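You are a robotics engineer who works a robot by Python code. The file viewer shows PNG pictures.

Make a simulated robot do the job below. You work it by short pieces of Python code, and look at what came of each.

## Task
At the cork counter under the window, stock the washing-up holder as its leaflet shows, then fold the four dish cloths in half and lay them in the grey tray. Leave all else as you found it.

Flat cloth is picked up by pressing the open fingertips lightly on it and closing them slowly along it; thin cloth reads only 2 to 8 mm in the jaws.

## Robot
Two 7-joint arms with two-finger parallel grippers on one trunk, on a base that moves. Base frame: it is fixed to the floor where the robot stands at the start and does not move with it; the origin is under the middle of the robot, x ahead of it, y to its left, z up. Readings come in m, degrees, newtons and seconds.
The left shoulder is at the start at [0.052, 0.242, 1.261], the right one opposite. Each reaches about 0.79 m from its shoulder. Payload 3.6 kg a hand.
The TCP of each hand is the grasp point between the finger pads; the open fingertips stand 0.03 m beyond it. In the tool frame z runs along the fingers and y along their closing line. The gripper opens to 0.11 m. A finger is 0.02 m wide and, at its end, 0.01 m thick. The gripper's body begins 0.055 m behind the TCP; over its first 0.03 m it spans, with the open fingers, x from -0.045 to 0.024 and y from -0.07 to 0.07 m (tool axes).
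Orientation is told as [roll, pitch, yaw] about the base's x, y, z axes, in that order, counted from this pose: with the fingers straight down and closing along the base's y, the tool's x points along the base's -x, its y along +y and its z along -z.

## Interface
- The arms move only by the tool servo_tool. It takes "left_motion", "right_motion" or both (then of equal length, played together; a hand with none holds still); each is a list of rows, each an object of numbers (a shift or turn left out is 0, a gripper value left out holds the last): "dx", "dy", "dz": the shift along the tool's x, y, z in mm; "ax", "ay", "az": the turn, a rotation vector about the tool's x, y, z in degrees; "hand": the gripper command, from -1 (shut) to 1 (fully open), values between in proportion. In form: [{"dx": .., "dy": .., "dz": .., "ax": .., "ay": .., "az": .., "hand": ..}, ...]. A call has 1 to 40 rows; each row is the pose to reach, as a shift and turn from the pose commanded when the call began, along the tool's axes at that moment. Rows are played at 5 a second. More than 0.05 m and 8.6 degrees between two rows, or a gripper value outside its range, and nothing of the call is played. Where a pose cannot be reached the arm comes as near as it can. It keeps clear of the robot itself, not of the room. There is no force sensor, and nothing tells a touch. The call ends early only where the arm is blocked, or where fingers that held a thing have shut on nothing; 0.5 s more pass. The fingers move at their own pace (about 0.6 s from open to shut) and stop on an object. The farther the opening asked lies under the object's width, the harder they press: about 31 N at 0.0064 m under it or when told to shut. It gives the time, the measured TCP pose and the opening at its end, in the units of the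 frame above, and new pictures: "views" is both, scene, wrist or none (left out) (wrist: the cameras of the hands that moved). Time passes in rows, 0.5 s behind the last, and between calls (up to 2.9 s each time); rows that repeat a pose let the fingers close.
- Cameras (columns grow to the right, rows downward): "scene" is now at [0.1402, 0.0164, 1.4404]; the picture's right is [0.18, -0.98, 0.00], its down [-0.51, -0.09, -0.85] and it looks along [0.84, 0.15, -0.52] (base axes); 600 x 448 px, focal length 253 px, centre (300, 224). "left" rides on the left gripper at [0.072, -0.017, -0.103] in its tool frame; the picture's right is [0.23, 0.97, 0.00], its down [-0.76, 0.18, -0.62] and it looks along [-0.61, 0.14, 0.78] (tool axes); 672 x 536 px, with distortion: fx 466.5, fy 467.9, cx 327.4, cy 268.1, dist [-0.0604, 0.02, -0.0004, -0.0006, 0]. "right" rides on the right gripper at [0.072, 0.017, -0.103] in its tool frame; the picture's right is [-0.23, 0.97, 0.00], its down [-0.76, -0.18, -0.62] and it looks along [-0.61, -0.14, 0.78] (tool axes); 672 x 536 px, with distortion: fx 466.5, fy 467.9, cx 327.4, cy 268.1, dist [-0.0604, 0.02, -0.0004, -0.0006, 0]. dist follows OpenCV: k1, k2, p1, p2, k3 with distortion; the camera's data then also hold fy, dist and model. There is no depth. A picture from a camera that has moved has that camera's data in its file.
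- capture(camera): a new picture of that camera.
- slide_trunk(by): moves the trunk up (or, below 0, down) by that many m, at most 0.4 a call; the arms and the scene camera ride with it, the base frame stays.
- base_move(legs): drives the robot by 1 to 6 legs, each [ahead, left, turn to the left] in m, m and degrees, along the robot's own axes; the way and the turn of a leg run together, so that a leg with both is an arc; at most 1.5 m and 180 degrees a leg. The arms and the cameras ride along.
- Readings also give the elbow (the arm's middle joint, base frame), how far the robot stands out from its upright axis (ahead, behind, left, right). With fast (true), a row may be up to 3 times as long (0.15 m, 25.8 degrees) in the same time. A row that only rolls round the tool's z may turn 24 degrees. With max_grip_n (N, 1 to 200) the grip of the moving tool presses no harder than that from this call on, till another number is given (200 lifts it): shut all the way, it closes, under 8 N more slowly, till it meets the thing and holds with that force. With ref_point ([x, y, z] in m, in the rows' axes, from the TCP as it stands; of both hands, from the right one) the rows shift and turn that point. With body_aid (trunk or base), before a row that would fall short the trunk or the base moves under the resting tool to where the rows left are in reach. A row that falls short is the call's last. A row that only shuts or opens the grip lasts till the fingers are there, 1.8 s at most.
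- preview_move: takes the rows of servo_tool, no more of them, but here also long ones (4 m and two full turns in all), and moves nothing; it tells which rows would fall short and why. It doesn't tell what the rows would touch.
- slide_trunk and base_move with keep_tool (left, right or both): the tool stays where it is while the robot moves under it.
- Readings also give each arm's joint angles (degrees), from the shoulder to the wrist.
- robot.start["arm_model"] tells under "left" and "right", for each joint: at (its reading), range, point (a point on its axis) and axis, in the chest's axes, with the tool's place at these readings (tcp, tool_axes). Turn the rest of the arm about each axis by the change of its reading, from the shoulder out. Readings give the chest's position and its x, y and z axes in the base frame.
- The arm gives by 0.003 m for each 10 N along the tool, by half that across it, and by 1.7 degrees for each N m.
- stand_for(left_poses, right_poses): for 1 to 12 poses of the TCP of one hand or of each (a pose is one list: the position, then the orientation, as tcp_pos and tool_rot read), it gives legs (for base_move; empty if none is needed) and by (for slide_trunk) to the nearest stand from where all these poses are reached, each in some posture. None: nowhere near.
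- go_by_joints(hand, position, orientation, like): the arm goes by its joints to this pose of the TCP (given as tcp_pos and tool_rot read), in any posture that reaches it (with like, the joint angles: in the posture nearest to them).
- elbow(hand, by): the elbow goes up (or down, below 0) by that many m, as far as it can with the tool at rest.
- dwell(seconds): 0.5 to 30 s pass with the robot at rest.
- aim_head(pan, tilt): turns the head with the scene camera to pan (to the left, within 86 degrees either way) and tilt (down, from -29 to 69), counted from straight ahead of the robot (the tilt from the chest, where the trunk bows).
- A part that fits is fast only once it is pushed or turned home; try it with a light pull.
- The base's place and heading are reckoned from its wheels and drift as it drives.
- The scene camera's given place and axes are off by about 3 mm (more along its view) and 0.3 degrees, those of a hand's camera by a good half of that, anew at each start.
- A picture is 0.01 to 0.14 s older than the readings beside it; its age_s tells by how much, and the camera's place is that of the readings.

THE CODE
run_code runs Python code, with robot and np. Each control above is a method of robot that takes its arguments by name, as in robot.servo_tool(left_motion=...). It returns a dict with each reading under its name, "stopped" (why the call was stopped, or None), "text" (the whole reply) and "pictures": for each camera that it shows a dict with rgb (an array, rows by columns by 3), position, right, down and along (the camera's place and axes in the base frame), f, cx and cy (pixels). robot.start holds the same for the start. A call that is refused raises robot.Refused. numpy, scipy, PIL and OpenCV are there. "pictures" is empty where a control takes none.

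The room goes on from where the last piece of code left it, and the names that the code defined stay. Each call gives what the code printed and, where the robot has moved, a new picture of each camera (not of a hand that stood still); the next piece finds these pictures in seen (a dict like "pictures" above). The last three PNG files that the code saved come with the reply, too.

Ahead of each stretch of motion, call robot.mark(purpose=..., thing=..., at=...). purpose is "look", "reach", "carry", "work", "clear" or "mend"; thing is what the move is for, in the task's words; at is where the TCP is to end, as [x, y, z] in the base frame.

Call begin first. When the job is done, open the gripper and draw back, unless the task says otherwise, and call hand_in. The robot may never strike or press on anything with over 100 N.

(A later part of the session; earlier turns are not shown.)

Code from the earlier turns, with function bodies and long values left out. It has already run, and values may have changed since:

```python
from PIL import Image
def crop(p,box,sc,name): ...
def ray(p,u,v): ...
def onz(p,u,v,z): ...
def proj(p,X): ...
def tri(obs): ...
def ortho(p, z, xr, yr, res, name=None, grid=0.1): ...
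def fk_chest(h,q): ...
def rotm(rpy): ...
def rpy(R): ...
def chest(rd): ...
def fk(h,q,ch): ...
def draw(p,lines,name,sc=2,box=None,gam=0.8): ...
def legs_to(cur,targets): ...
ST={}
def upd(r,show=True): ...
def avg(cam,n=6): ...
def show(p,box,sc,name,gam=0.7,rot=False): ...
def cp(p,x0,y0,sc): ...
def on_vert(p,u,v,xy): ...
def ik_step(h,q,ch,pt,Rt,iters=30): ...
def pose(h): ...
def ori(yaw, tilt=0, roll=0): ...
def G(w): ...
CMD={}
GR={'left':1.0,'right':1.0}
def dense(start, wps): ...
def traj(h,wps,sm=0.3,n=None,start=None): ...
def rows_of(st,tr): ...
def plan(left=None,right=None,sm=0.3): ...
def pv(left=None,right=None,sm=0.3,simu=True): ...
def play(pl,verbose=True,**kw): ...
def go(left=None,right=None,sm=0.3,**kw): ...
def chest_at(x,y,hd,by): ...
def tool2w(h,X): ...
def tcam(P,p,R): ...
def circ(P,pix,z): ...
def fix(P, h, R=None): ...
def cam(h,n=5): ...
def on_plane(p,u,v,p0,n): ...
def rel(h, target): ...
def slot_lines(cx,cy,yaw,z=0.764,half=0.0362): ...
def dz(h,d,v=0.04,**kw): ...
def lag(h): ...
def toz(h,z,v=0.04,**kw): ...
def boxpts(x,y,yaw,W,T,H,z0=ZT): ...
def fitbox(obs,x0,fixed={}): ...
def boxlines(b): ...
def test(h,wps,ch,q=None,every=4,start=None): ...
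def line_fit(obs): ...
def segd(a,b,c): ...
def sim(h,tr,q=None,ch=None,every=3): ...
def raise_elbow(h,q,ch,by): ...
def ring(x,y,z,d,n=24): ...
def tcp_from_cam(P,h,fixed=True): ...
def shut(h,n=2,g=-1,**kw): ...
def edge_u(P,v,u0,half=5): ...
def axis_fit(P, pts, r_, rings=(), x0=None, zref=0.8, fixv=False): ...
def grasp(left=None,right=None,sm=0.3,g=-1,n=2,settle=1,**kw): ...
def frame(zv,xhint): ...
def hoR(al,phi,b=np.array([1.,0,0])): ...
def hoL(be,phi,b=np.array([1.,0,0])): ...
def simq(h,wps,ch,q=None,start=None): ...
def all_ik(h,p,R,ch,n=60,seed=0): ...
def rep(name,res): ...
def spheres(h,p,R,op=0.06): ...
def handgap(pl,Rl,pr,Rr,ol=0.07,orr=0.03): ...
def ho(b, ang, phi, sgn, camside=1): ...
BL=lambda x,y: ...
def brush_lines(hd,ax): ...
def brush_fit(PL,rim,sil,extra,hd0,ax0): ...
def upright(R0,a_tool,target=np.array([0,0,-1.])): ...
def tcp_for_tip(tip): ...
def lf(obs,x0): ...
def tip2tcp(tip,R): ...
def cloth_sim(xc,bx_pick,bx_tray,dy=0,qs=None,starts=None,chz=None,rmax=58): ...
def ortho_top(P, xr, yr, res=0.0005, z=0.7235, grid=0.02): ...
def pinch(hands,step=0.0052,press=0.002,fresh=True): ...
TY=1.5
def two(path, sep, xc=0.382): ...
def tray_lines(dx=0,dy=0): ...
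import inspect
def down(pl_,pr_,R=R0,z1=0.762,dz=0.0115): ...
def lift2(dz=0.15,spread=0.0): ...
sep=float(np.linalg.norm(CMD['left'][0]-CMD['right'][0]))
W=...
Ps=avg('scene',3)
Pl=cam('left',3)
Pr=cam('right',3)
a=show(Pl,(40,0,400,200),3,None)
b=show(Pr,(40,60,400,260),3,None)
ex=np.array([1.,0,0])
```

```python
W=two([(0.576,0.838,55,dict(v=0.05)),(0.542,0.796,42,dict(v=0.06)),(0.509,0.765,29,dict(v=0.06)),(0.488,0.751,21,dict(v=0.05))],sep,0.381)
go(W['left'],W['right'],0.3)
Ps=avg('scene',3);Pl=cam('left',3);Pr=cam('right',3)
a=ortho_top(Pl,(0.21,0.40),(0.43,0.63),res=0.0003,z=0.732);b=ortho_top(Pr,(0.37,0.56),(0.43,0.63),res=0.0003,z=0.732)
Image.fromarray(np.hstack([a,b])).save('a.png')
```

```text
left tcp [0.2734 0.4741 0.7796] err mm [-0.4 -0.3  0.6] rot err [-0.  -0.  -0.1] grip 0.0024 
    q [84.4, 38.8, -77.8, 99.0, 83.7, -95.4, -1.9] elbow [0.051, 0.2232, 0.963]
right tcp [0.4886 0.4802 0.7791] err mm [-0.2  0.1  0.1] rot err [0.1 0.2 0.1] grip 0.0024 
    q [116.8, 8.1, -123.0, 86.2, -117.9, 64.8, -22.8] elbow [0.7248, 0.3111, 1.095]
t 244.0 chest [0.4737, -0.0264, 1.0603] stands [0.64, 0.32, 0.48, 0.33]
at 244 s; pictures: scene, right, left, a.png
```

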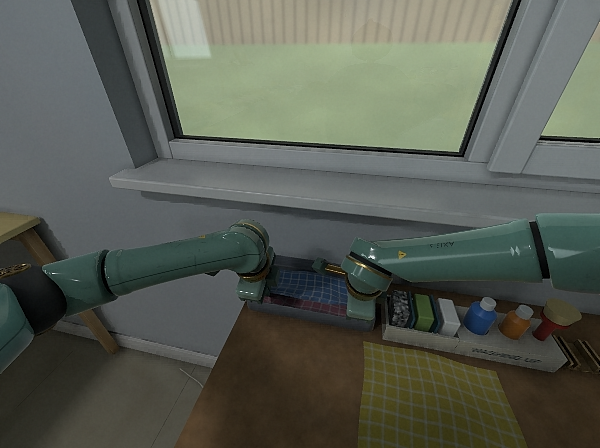

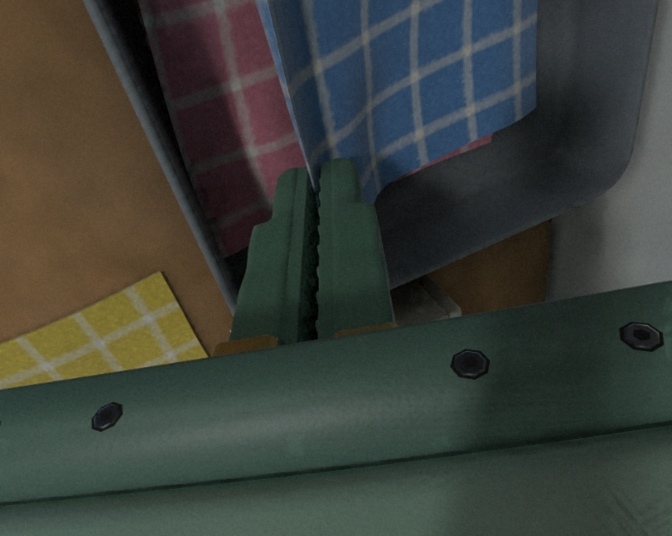

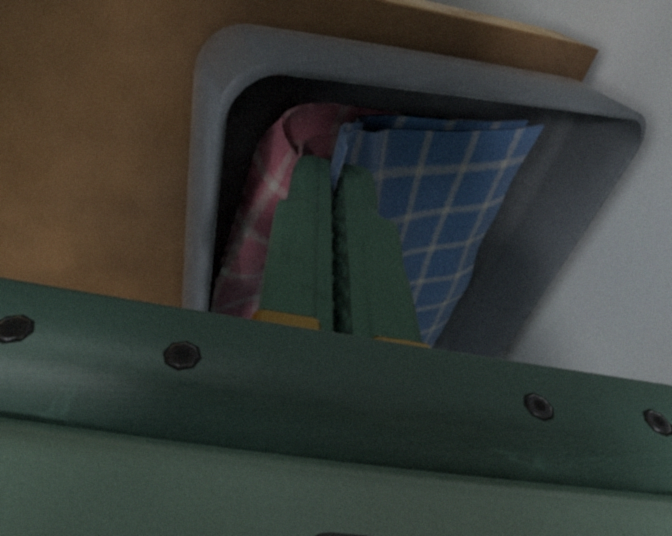

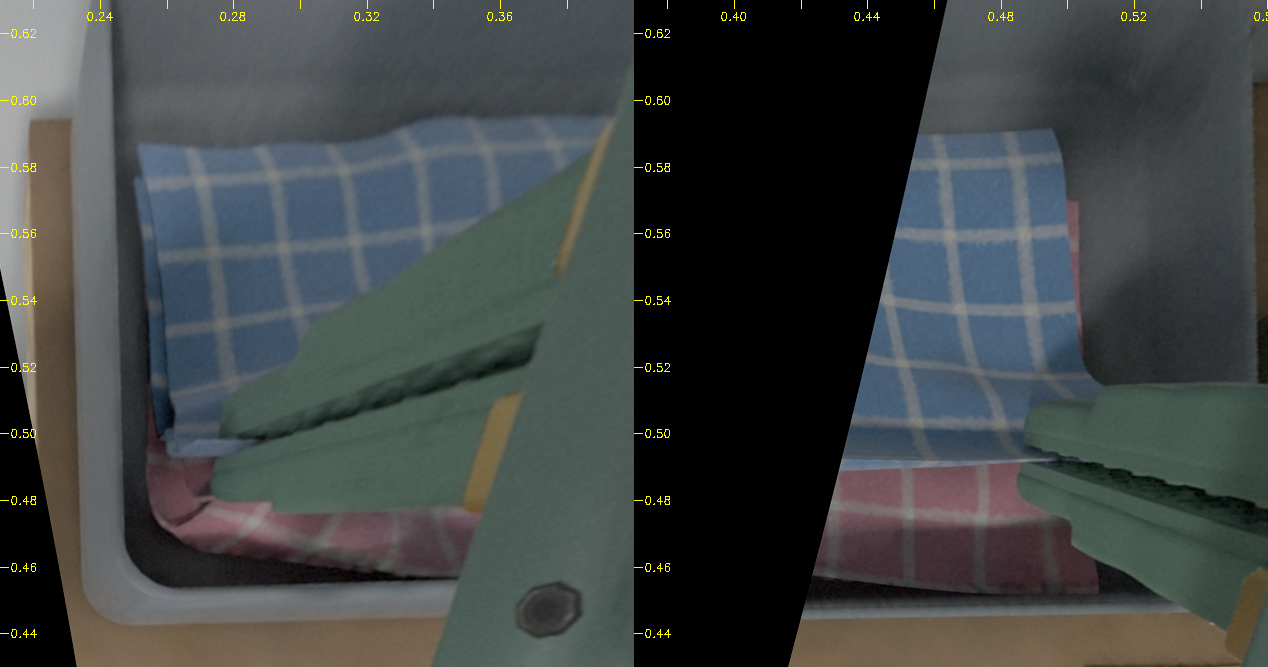

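```python
def release_wps(h,w=0.018):
    p,R=CMD[h]
    return [dict(p=p,R=R,g=G(w),t=0.01),dict(p=p,R=R,t=0.6),dict(p=p-0.03*R[:,2],R=R,v=0.07),dict(p=p+[0,-0.04,0.068],R=ori(TY,0,12),g=G(0.03),v=0.12)]
Ry=ori(-1,0)
Wl=release_wps('left')+[dict(p=[0.305,0.372,0.85],R=ori(1,0,4),g=G(0.045),v=0.16),dict(p=[0.526,0.3025,0.83],R=Ry,g=G(0.056),v=0.18)]
Wr=release_wps('right')+[dict(p=[0.522,0.375,0.85],R=ori(1,0,4),g=G(0.045),v=0.16),dict(p=[0.745,0.298,0.83],R=Ry,g=G(0.056),v=0.18)]
pv(Wl,Wr,0.25)
```

```text
left 18 rows
0 p [0.274 0.474 0.779] q [ 84.  39. -78.  99.  84. -95.  -2.] err 0.000 elb [0.05 0.22 0.96] wr [0.28 0.41 0.96]
3 p [0.274 0.473 0.782] q [ 85.  39. -78.  99.  84. -96.  -2.] err 0.000 elb [0.05 0.22 0.96] wr [0.28 0.41 0.96]
6 p [0.274 0.452 0.824] q [  90.   41.  -78.  104.   96. -104.    4.] err 0.000 elb [0.04 0.22 0.99] wr [0.28 0.4  1.  ]
9 p [0.297 0.388 0.849] q [  97.   40.  -82.  111.  116. -113.   16.] err 0.000 elb [0.04 0.23 1.02] wr [0.3  0.37 1.04]
12 p [0.384 0.347 0.843] q [  99.   28.  -86.  112.  119. -113.   29.] err 0.000 elb [0.1  0.27 1.02] wr [0.38 0.34 1.03]
15 p [0.482 0.316 0.834] q [ 100.   11.  -89.  104.  119. -111.   37.] err 0.000 elb [0.19 0.29 1.02] wr [0.48 0.31 1.02]
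17 p [0.526 0.303 0.83 ] q [ 100.    3.  -90.   99.  119. -111.   39.] err 0.000 elb [0.24 0.3  1.02] wr [0.53 0.3  1.02]
least distance to shelf post 0.808
right 18 rows
0 p [0.489 0.48  0.779] q [ 117.    8. -123.   86. -118.   65.  -23.] err 0.000 elb [0.72 0.31 1.09] wr [0.49 0.41 0.96]
3 p [0.489 0.479 0.783] q [ 117.    8. -123.   86. -118.   65.  -23.] err 0.000 elb [0.72 0.31 1.1 ] wr [0.49 0.41 0.96]
6 p [0.489 0.456 0.825] q [ 123.   10. -120.   91. -111.   70.  -27.] err 0.000 elb [0.74 0.3  1.13] wr [0.49 0.4  1.01]
9 p [0.515 0.39  0.849] q [ 127.   17. -118.  103. -102.   76.  -31.] err 0.000 elb [0.77 0.29 1.15] wr [0.51 0.37 1.04]
12 p [0.603 0.347 0.843] q [ 130.   33. -122.  119. -104.   75.  -31.] err 0.000 elb [0.86 0.26 1.15] wr [0.6  0.34 1.03]
15 p [0.701 0.313 0.834] q [ 136.   52. -132.  129. -109.   77.  -39.] err 0.000 elb [0.94 0.2  1.14] wr [0.7  0.31 1.02]
17 p [0.745 0.298 0.83 ] q [ 140.   62. -136.  131. -112.   80.  -47.] err 0.000 elb [0.97 0.16 1.13] wr [0.74 0.3  1.02]
least distance to shelf post 0.373
every row is in reach
at 244 s; pictures: scene
```

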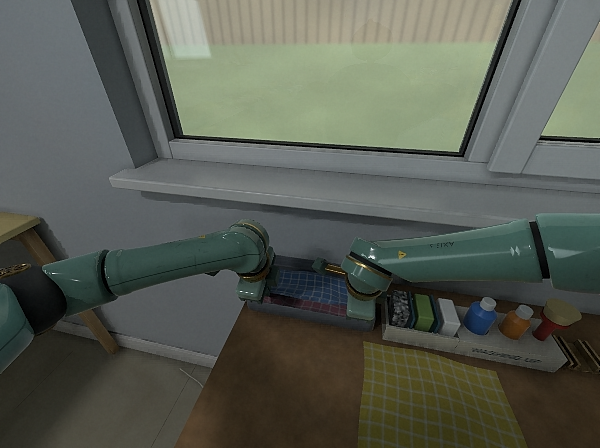

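```python
robot.mark(purpose='clear',thing='blue dish cloth',at=[0.489,0.44,0.847])
r=go(release_wps('left'),release_wps('right'),0.2)
Pl=cam('left',1);Pr=cam('right',1)
a=ortho_top(Pl,(0.21,0.40),(0.43,0.63),res=0.0003,z=0.733);b=ortho_top(Pr,(0.37,0.56),(0.43,0.63),res=0.0003,z=0.733)
Image.fromarray(np.hstack([a,b])).save('b.png')
if not r['stopped']:
    robot.mark(purpose='reach',thing='yellow dish cloth',at=[0.745,0.298,0.753])
    Wl=[dict(p=[0.305,0.372,0.85],R=ori(1,0,4),g=G(0.045),v=0.16),dict(p=[0.526,0.3025,0.83],R=Ry,g=G(0.056),v=0.18)]
    Wr=[dict(p=[0.522,0.375,0.85],R=ori(1,0,4),g=G(0.045),v=0.16),dict(p=[0.745,0.298,0.83],R=Ry,g=G(0.056),v=0.18)]
    go(Wl,Wr,0.35)
    Pl=cam('left',3);Pr=cam('right',3);Ps=avg('scene',3)
    a=ortho_top(Pl,(0.46,0.64),(0.13,0.46),res=0.0004);b=ortho_top(Pr,(0.66,0.84),(0.13,0.46),res=0.0004)
    Image.fromarray(np.hstack([a,b])).save('a.png');show(Ps,(220,220,420,360),5,'c.png')
```

```text
left tcp [0.273  0.4336 0.8473] err mm [-0.8 -0.8  0.3] rot err [ 0.1  0.1 -0.2] grip 0.0303 
    q [94.6, 41.5, -78.5, 105.1, 106.9, -109.5, 6.5] elbow [0.039, 0.2269, 1.0091]
right tcp [0.4889 0.4397 0.8471] err mm [ 0.1 -0.4  0.1] rot err [-0.   0.1  0.2] grip 0.0303 
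    q [124.8, 11.2, -117.8, 92.1, -105.0, 74.7, -32.8] elbow [0.7411, 0.3009, 1.1402]
t 246.6 chest [0.4737, -0.0264, 1.0603] stands [0.61, 0.32, 0.5, 0.34]
left tcp [0.5263 0.3028 0.8301] err mm [0.3 0.3 0.1] rot err [-0.1  0.2  0. ] grip 0.0554 
    q [101.3, 2.5, -90.6, 99.1, 120.1, -109.7, 39.2] elbow [0.2371, 0.2967, 1.0242]
right tcp [0.7458 0.2978 0.8295] err mm [ 0.8 -0.2 -0.5] rot err [ 0.2  0.1 -0. ] grip 0.0554 
    q [131.4, 65.5, -125.5, 131.8, -116.8, 87.7, -49.5] elbow [0.9841, 0.1541, 1.1011]
t 249.3 chest [0.4744, -0.0252, 1.0582] stands [0.5, 0.32, 0.3, 0.59]
at 249 s; pictures: scene, right, left, b.png, a.png, c.png
```

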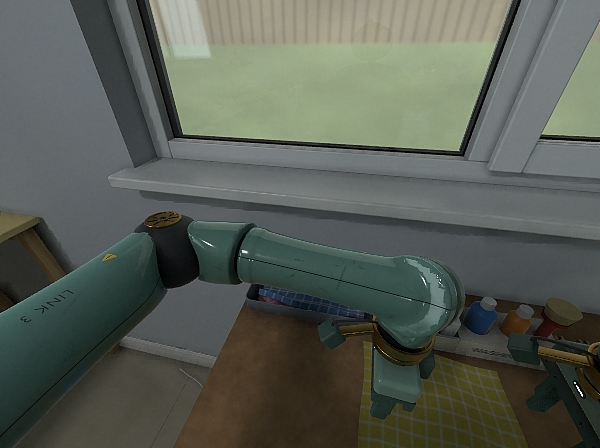

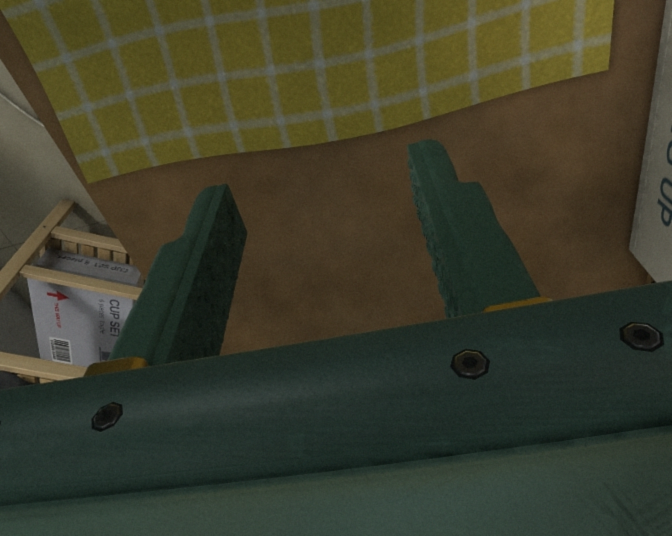

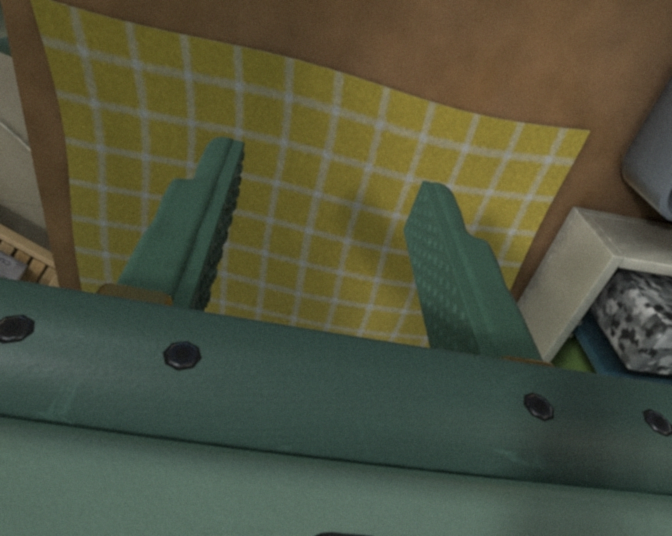

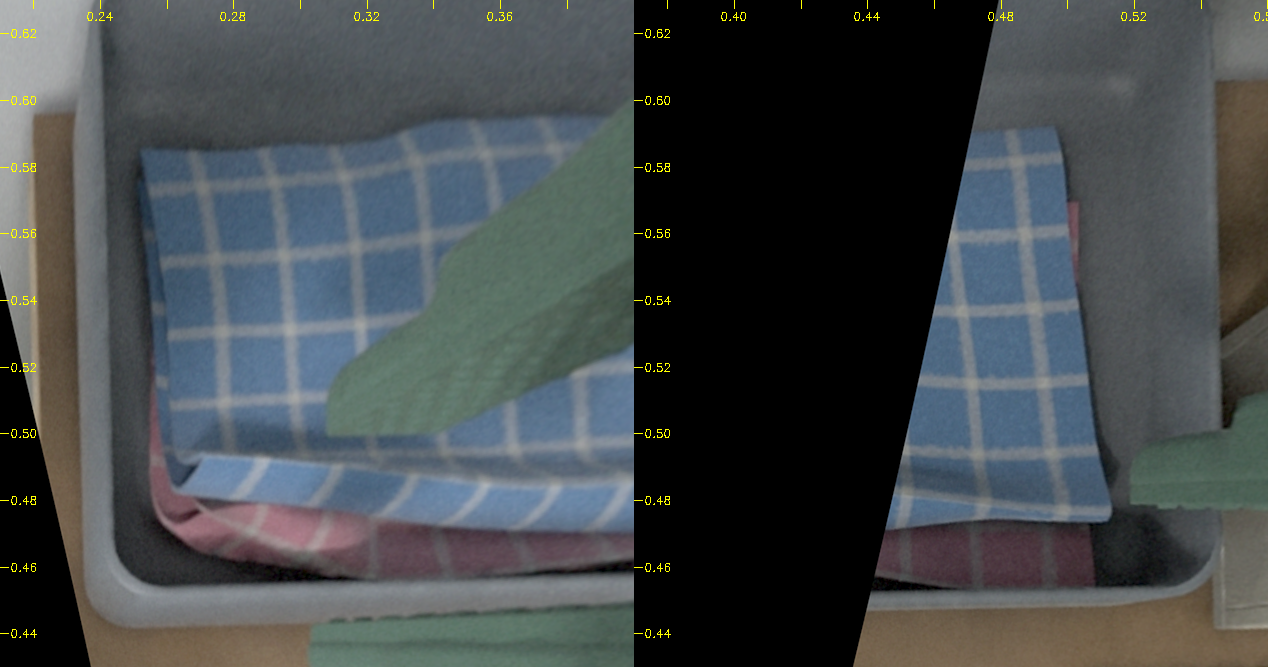

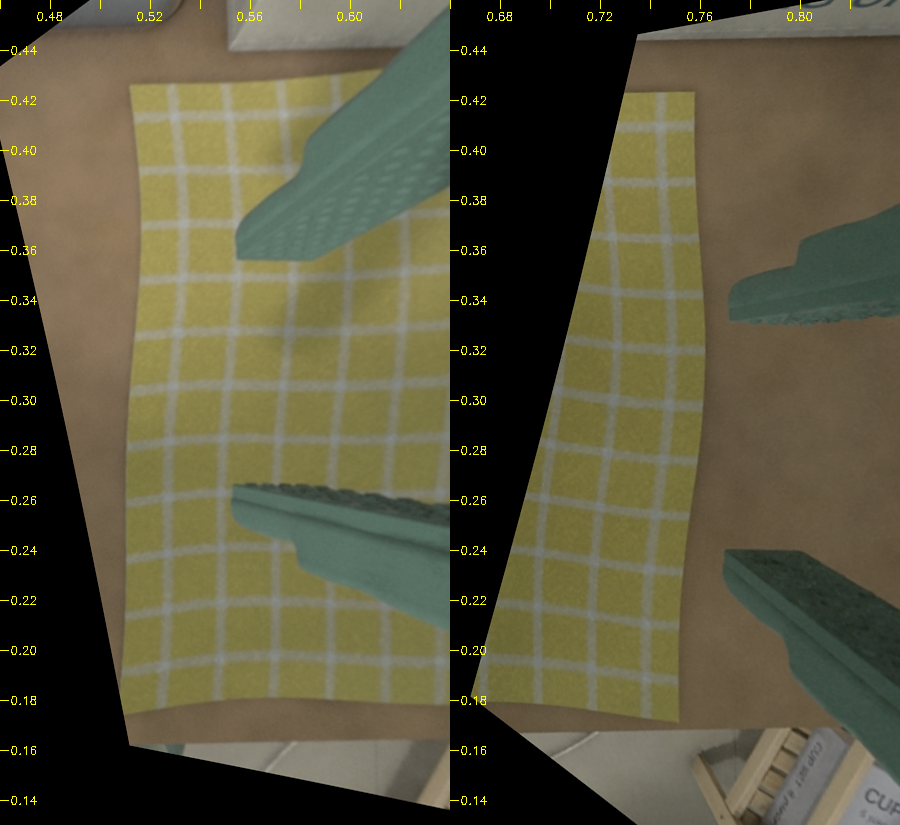

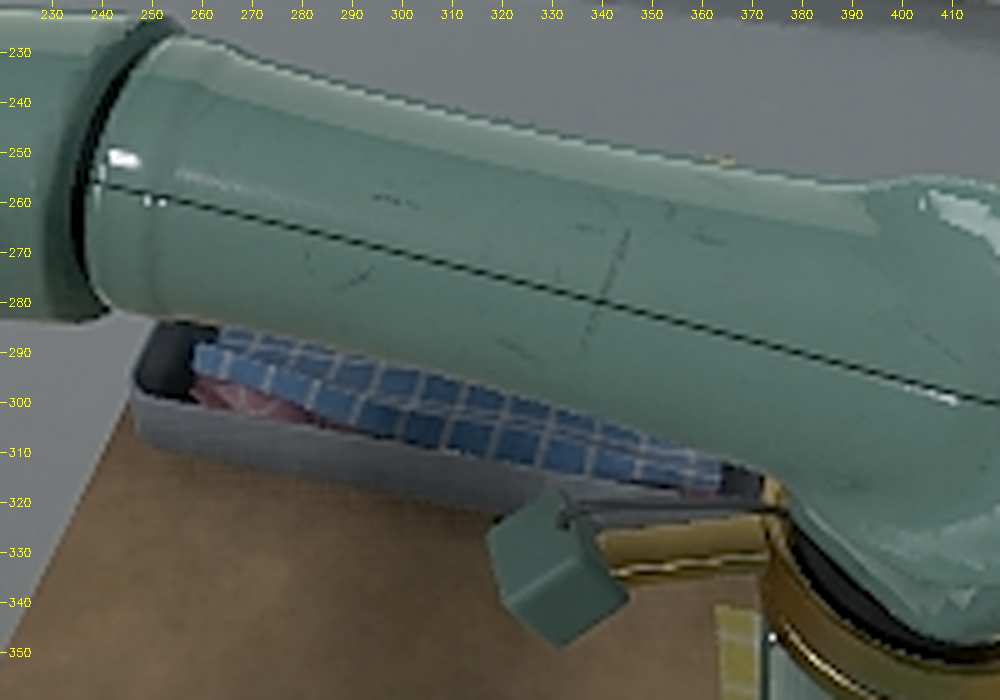

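```python
Rs_=ori(91.5,15)
Wl=[dict(p=[0.44,0.385,0.84],R=ori(45,7),g=G(0.085),v=0.2,w=42),dict(p=tip2tcp([0.345,0.495,0.79],Rs_),R=Rs_,g=1,v=0.2,w=42),dict(p=tip2tcp([0.345,0.512,0.76],Rs_),R=Rs_,v=0.07)]
pv(Wl,None,0.3)
```

```text
left 16 rows
0 p [0.521 0.307 0.831] q [ 101.    4.  -91.  100.  119. -109.   41.] err 0.000 elb [0.23 0.3  1.02] wr [0.52 0.31 1.02]
3 p [0.479 0.348 0.835] q [ 102.   13.  -90.  101.  116. -104.   53.] err 0.000 elb [0.18 0.29 1.03] wr [0.47 0.34 1.03]
6 p [0.434 0.391 0.838] q [ 103.   20.  -91.  100.  113. -100.   67.] err 0.000 elb [0.14 0.29 1.04] wr [0.42 0.37 1.03]
9 p [0.387 0.443 0.828] q [103.  25. -92.  96. 106. -96.  80.] err 0.000 elb [0.12 0.28 1.03] wr [0.38 0.41 1.01]
12 p [0.346 0.489 0.814] q [102.  26. -94.  88. 100. -93.  91.] err 0.000 elb [0.11 0.27 1.03] wr [0.35 0.44 1.  ]
15 p [0.345 0.504 0.789] q [ 99.  24. -93.  83.  97. -89.  88.] err 0.000 elb [0.12 0.28 1.01] wr [0.35 0.46 0.97]
least distance to shelf post 0.815
every row is in reach
at 249 s; pictures: scene
```

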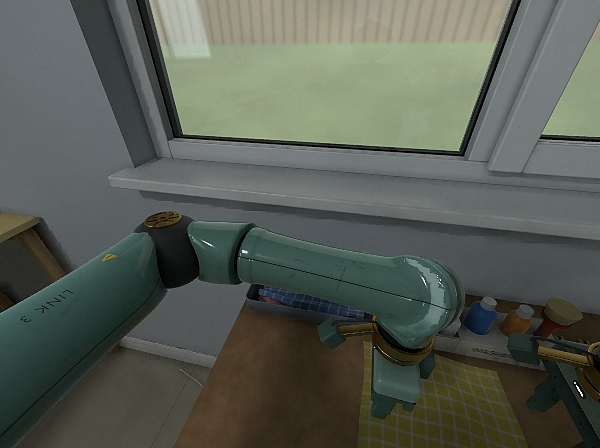

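```python
robot.mark(purpose='mend',thing='blue dish cloth (lay its standing fold flat)',at=[0.345,0.465,0.77])
go(Wl,None,0.3)
Pl=cam('left',3);Ps=avg('scene',3)
show(Pl,(0,0,672,400),1.8,'a.png');show(Ps,(220,220,420,360),5,'b.png')
```

```text
left tcp [0.3449 0.5042 0.7892] err mm [-0.3 -0.   0.2] rot err [-0.   0.3 -0.2] grip 0.1074 
    q [98.7, 23.9, -93.1, 82.3, 97.0, -90.0, 87.5] elbow [0.1229, 0.275, 1.0119]
t 253.0 chest [0.4742, -0.026, 1.0595] stands [0.66, 0.32, 0.41, 0.59]
at 253 s; pictures: scene, left, a.png, b.png
```

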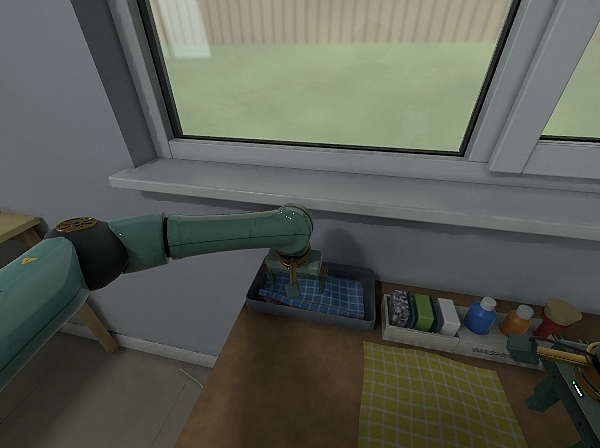

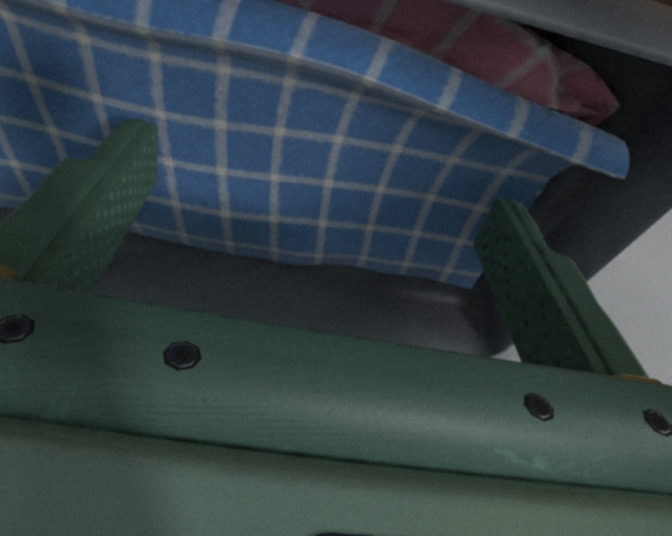

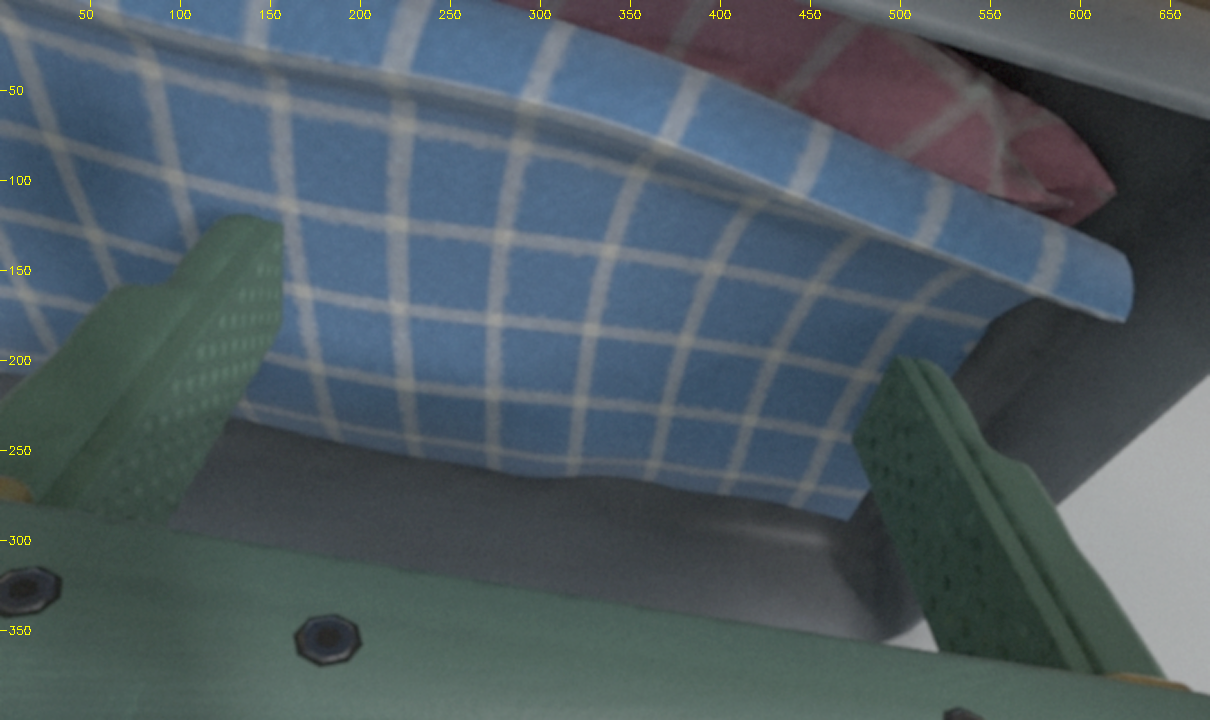

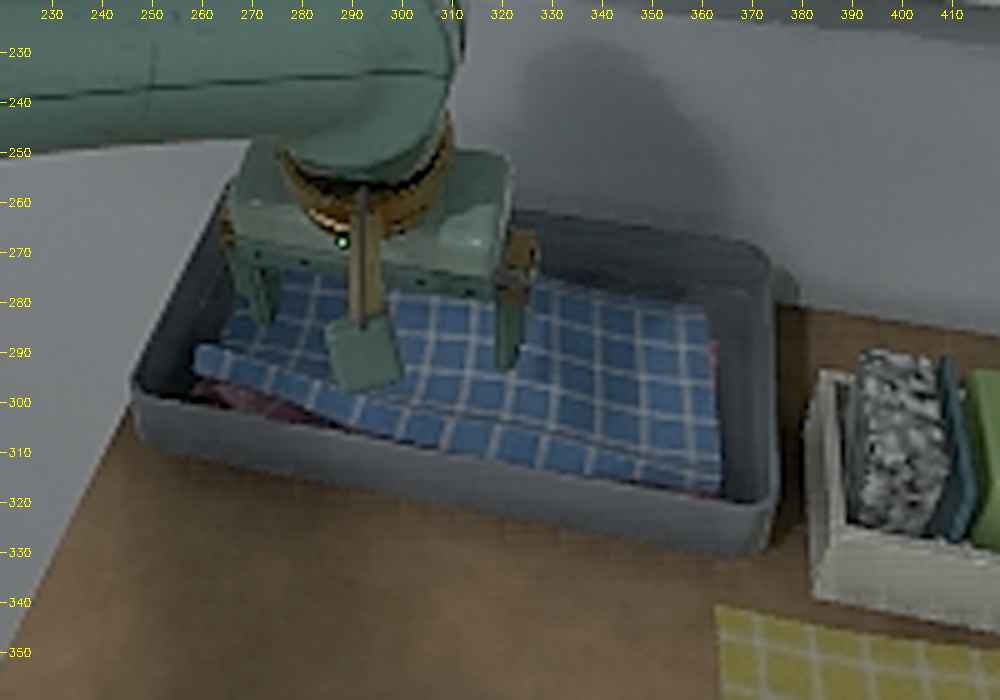

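```python
print(tri([(Pl,625,178),(Ps,259,288.7)]))
print(tri([(Pl,627,145),(Ps,259,293.5)]))
print(tri([(Pl,619,105),(Ps,258,297.5)]))
for u,v in[(578,160),(513,137),(440,109),(370,80),(293,57),(220,39),(143,25)]:
    print([on_plane(Pl,u,v,[0,y,0],np.array([0,1.,0])).round(4) for y in(0.472,0.478,0.484)])
```

```text
(array([0.2554, 0.4824, 0.7575]), [0.0004, 0.0004])
(array([0.2573, 0.4755, 0.7495]), [0.0001, 0.0001])
(array([0.2542, 0.4743, 0.7323]), [0.0022, 0.0022])
[array([0.2847, 0.472 , 0.7705]), array([0.2772, 0.478 , 0.7611]), array([0.2697, 0.484 , 0.7516])]
[array([0.3039, 0.472 , 0.7681]), array([0.2982, 0.478 , 0.7584]), array([0.2925, 0.484 , 0.7488])]
[array([0.3244, 0.472 , 0.7643]), array([0.3206, 0.478 , 0.7543]), array([0.3169, 0.484 , 0.7443])]
[array([0.3436, 0.472 , 0.7594]), array([0.3416, 0.478 , 0.749 ]), array([0.3396, 0.484 , 0.7385])]
[array([0.3642, 0.472 , 0.7581]), array([0.3641, 0.478 , 0.7475]), array([0.3641, 0.484 , 0.7369])]
[array([0.3828, 0.472 , 0.7584]), array([0.3845, 0.478 , 0.7478]), array([0.3862, 0.484 , 0.7372])]
[array([0.401 , 0.472 , 0.7606]), array([0.4044, 0.478 , 0.7503]), array([0.4079, 0.484 , 0.7399])]
at 253 s; pictures: none, as the robot has not moved
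```

```python
T=lambda y,z,**k:dict(p=tip2tcp([0.342,y,z],Rs_),R=Rs_,**k)
go([T(0.506,0.744,v=0.05),T(0.487,0.743,v=0.035),T(0.471,0.741,v=0.03),T(0.471,0.741,t=0.2),T(0.473,0.76,v=0.05),T(0.468,0.785,v=0.08)],None,0.2)
Pl=cam('left',3);Ps=avg('scene',3)
show(Pl,(0,0,672,400),1.8,'a.png');show(Ps,(220,220,420,360),5,'b.png')
Image.fromarray(ortho_top(Pl,(0.22,0.54),(0.43,0.63),res=0.0003,z=0.733)).save('c.png')
```

```text
left tcp [0.3421 0.4598 0.8143] err mm [-0.1 -0.4  0.3] rot err [ 0.1  0.2 -0.2] grip 0.1074 
    q [102.0, 29.4, -94.1, 96.6, 99.4, -94.2, 97.4] elbow [0.095, 0.2659, 1.03]
t 255.9 chest [0.4743, -0.026, 1.0595] stands [0.62, 0.32, 0.43, 0.59]
at 256 s; pictures: scene, left, a.png, b.png, c.png
```

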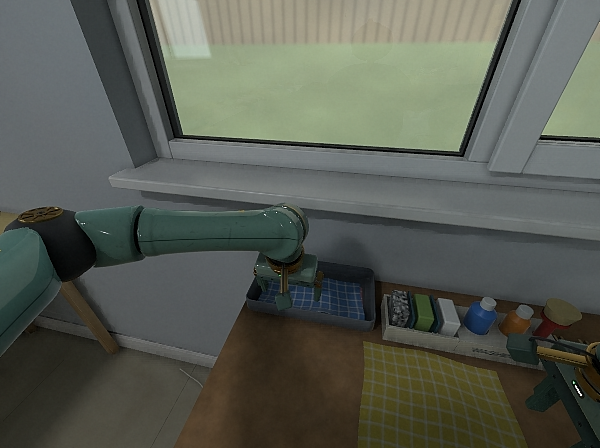

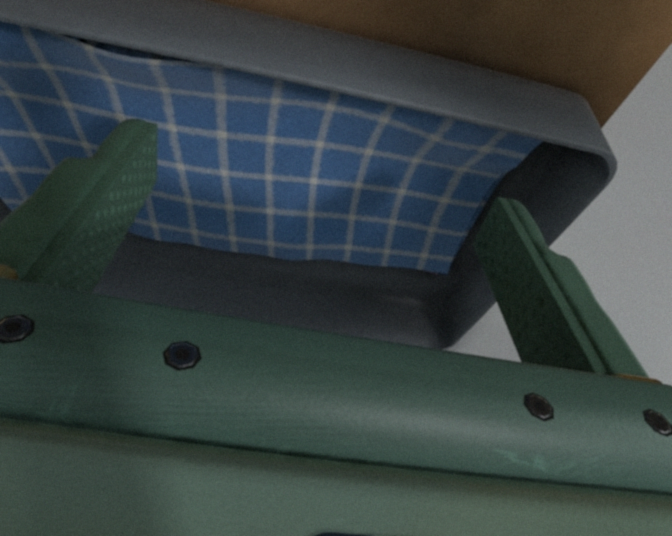

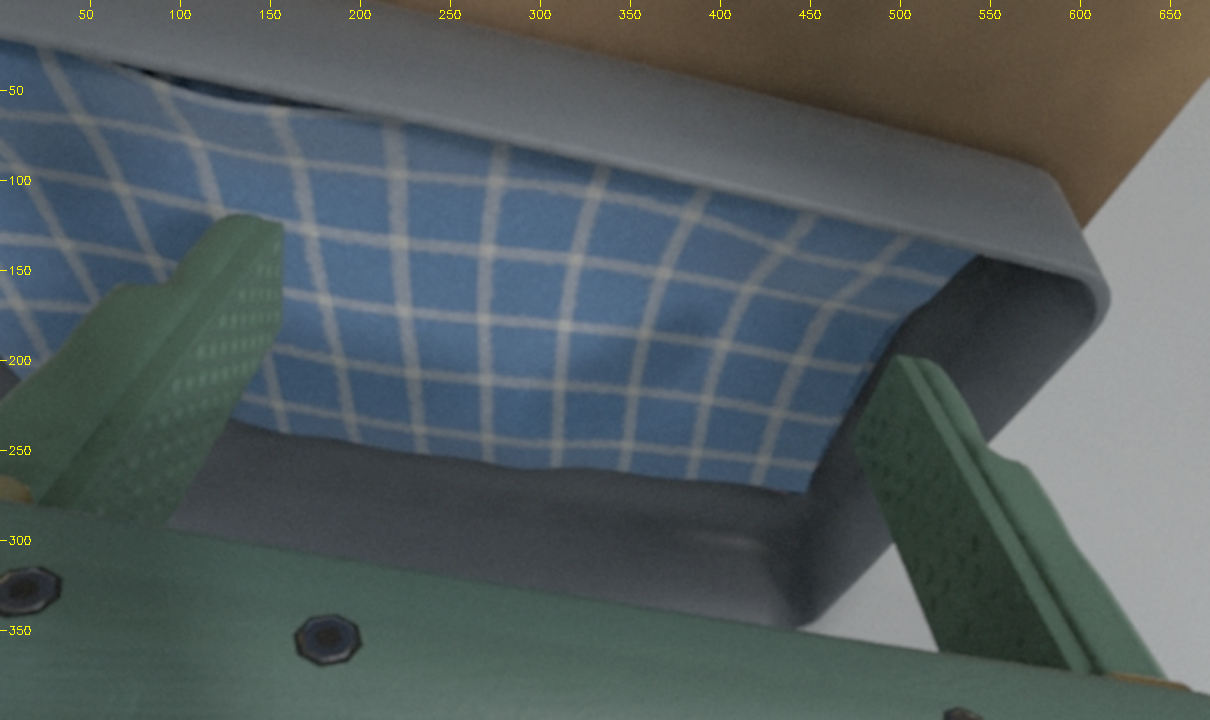

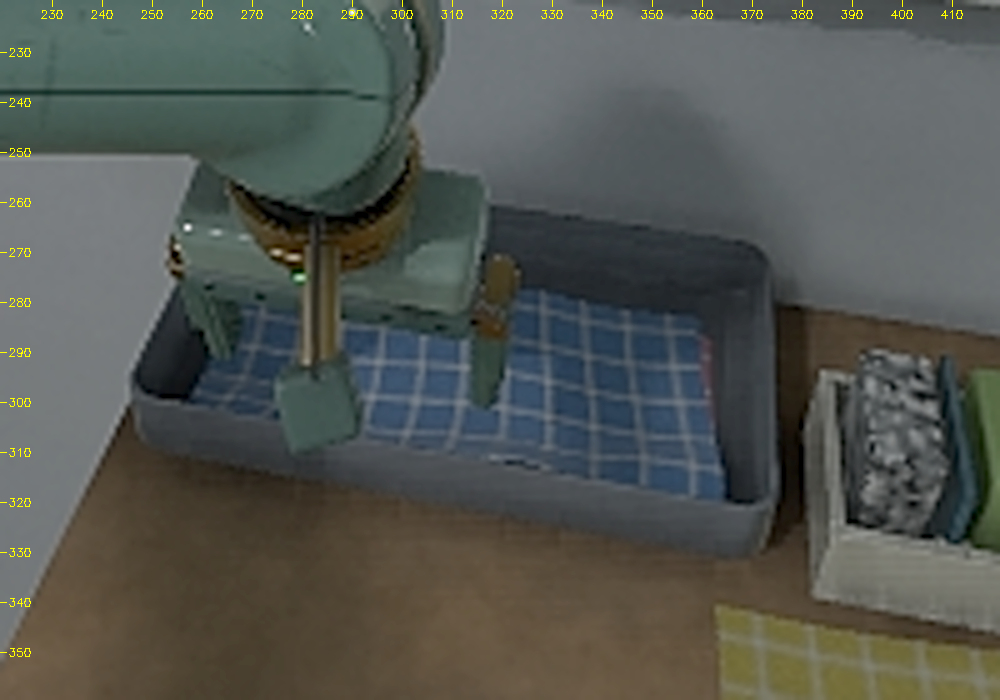

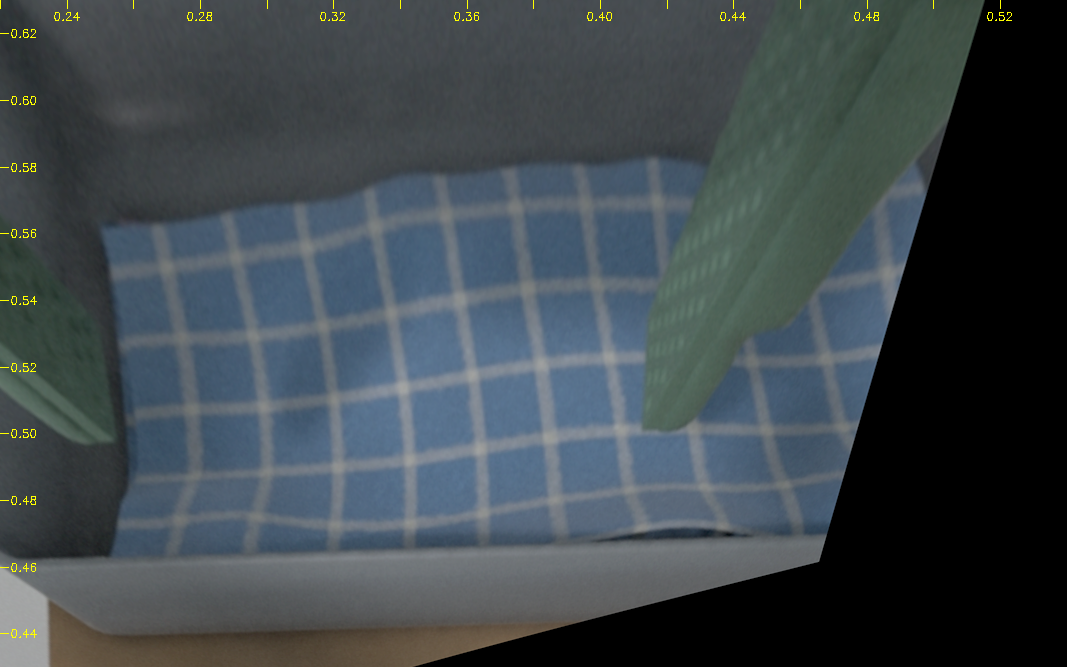

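```python
robot.mark(purpose='reach',thing='yellow dish cloth',at=[0.53,0.3025,0.753])
Ry=ori(-1.5,0)
Wl=[dict(p=[0.44,0.375,0.83],R=ori(45,7),g=G(0.08),v=0.2,w=42),dict(p=[0.53,0.3025,0.80],R=Ry,g=G(0.056),v=0.2,w=42),dict(p=[0.53,0.3025,0.762],v=0.09),dict(p=[0.53,0.3025,0.7505],v=0.025)]
tl=dense((*CMD['left'],GR['left']),Wl)[0];print(tl)
Wr=[dict(t=tl[2]-0.35),dict(p=[0.742,0.297,0.80],R=Ry,t=0.35),dict(p=[0.742,0.297,0.762],v=0.09),dict(p=[0.742,0.297,0.7505],v=0.025)]
go(Wl,Wr,0.25)
for h in('left','right'): print(h,(lag(h)*1000).round(1))
Ps=avg('scene',3)
```

```text
[0.     1.1225 2.2414 2.6637 3.1237]
left tcp [0.5297 0.3021 0.7537] err mm [-0.3 -0.4  3.2] rot err [-0.  -0.1 -0. ] grip 0.0564 
    q [91.5, 1.8, -94.9, 94.9, 107.2, -104.0, 33.6] elbow [0.2421, 0.287, 0.9712]
right tcp [0.7423 0.2969 0.7522] err mm [ 0.3 -0.1  1.7] rot err [ 0.2 -0.2  0. ] grip 0.0554 
    q [115.2, 62.5, -124.5, 127.7, -126.4, 78.8, -42.0] elbow [0.9749, 0.1749, 1.063]
t 259.5 chest [0.474, -0.0267, 1.06] stands [0.5, 0.32, 0.3, 0.58]
left [-0.3 -0.4  3.2]
right [ 0.3 -0.1  1.7]
at 259 s; pictures: scene, right, left
```

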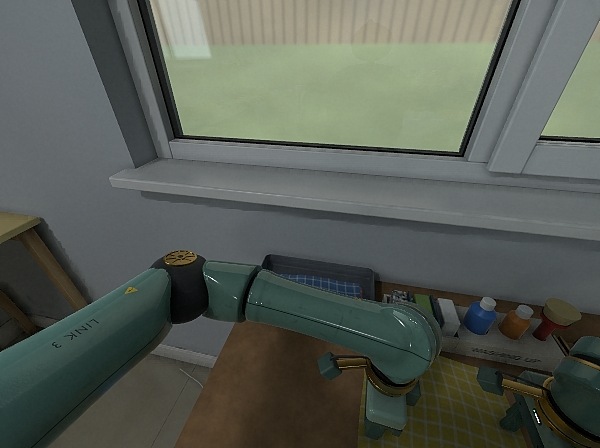

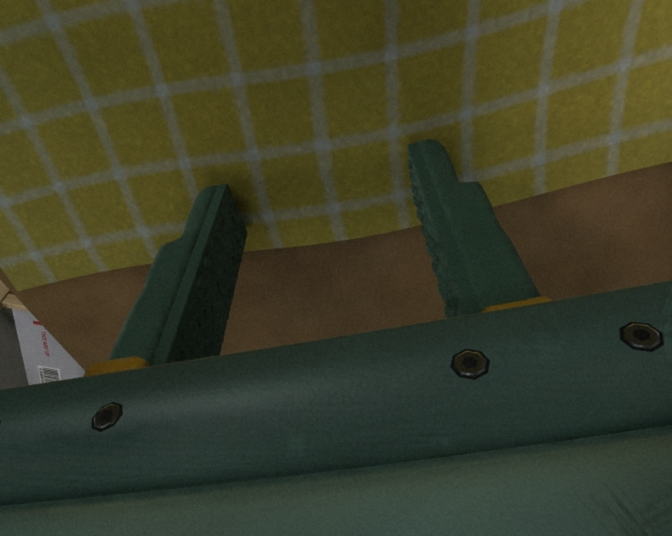

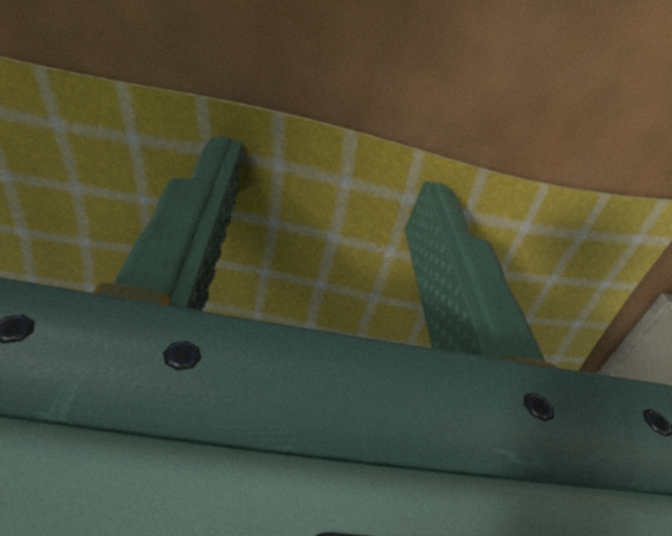

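```python
robot.mark(purpose='work',thing='yellow dish cloth (pinch the midline and lift to fold it in half)',at=[0.742,0.297,0.903])
r=pinch(['left','right'])
Pl=cam('left',1);Pr=cam('right',1)
Image.fromarray(np.hstack([Pl['rgb'],Pr['rgb']])).save('b.png')
if not r['stopped'] and all(0.0012<ST[h+'_grip_width']<0.008 for h in('left','right')):
    lift2(0.152,0.002)
    Ps=avg('scene',3);show(Ps,(340,240,600,448),4,'a.png')
```

```text
left grip 0.0044 [0.5304 0.3023 0.754 ] [ 0.4 -0.2  3.5]
right grip 0.0024 [0.7421 0.2967 0.7521] [ 0.1 -0.3  1.6]
267.2 None
left tcp [0.529  0.3025 0.9032] err mm [ 0.  -0.   0.7] rot err [ 0.2 -0.2  0.1] grip 0.0024 
    q [110.5, 2.1, -86.9, 98.7, 131.3, -112.9, 40.5] elbow [0.2389, 0.297, 1.079]
right tcp [0.7436 0.2967 0.9026] err mm [ 0.6 -0.3  0.1] rot err [ 0.1  0.2 -0. ] grip 0.0024 
    q [137.3, 67.0, -116.5, 131.7, -111.1, 100.8, -56.4] elbow [0.9881, 0.1409, 1.118]
t 269.8 chest [0.4741, -0.0262, 1.0602] stands [0.5, 0.32, 0.3, 0.59]
at 271 s; pictures: scene, right, left, b.png, a.png
```

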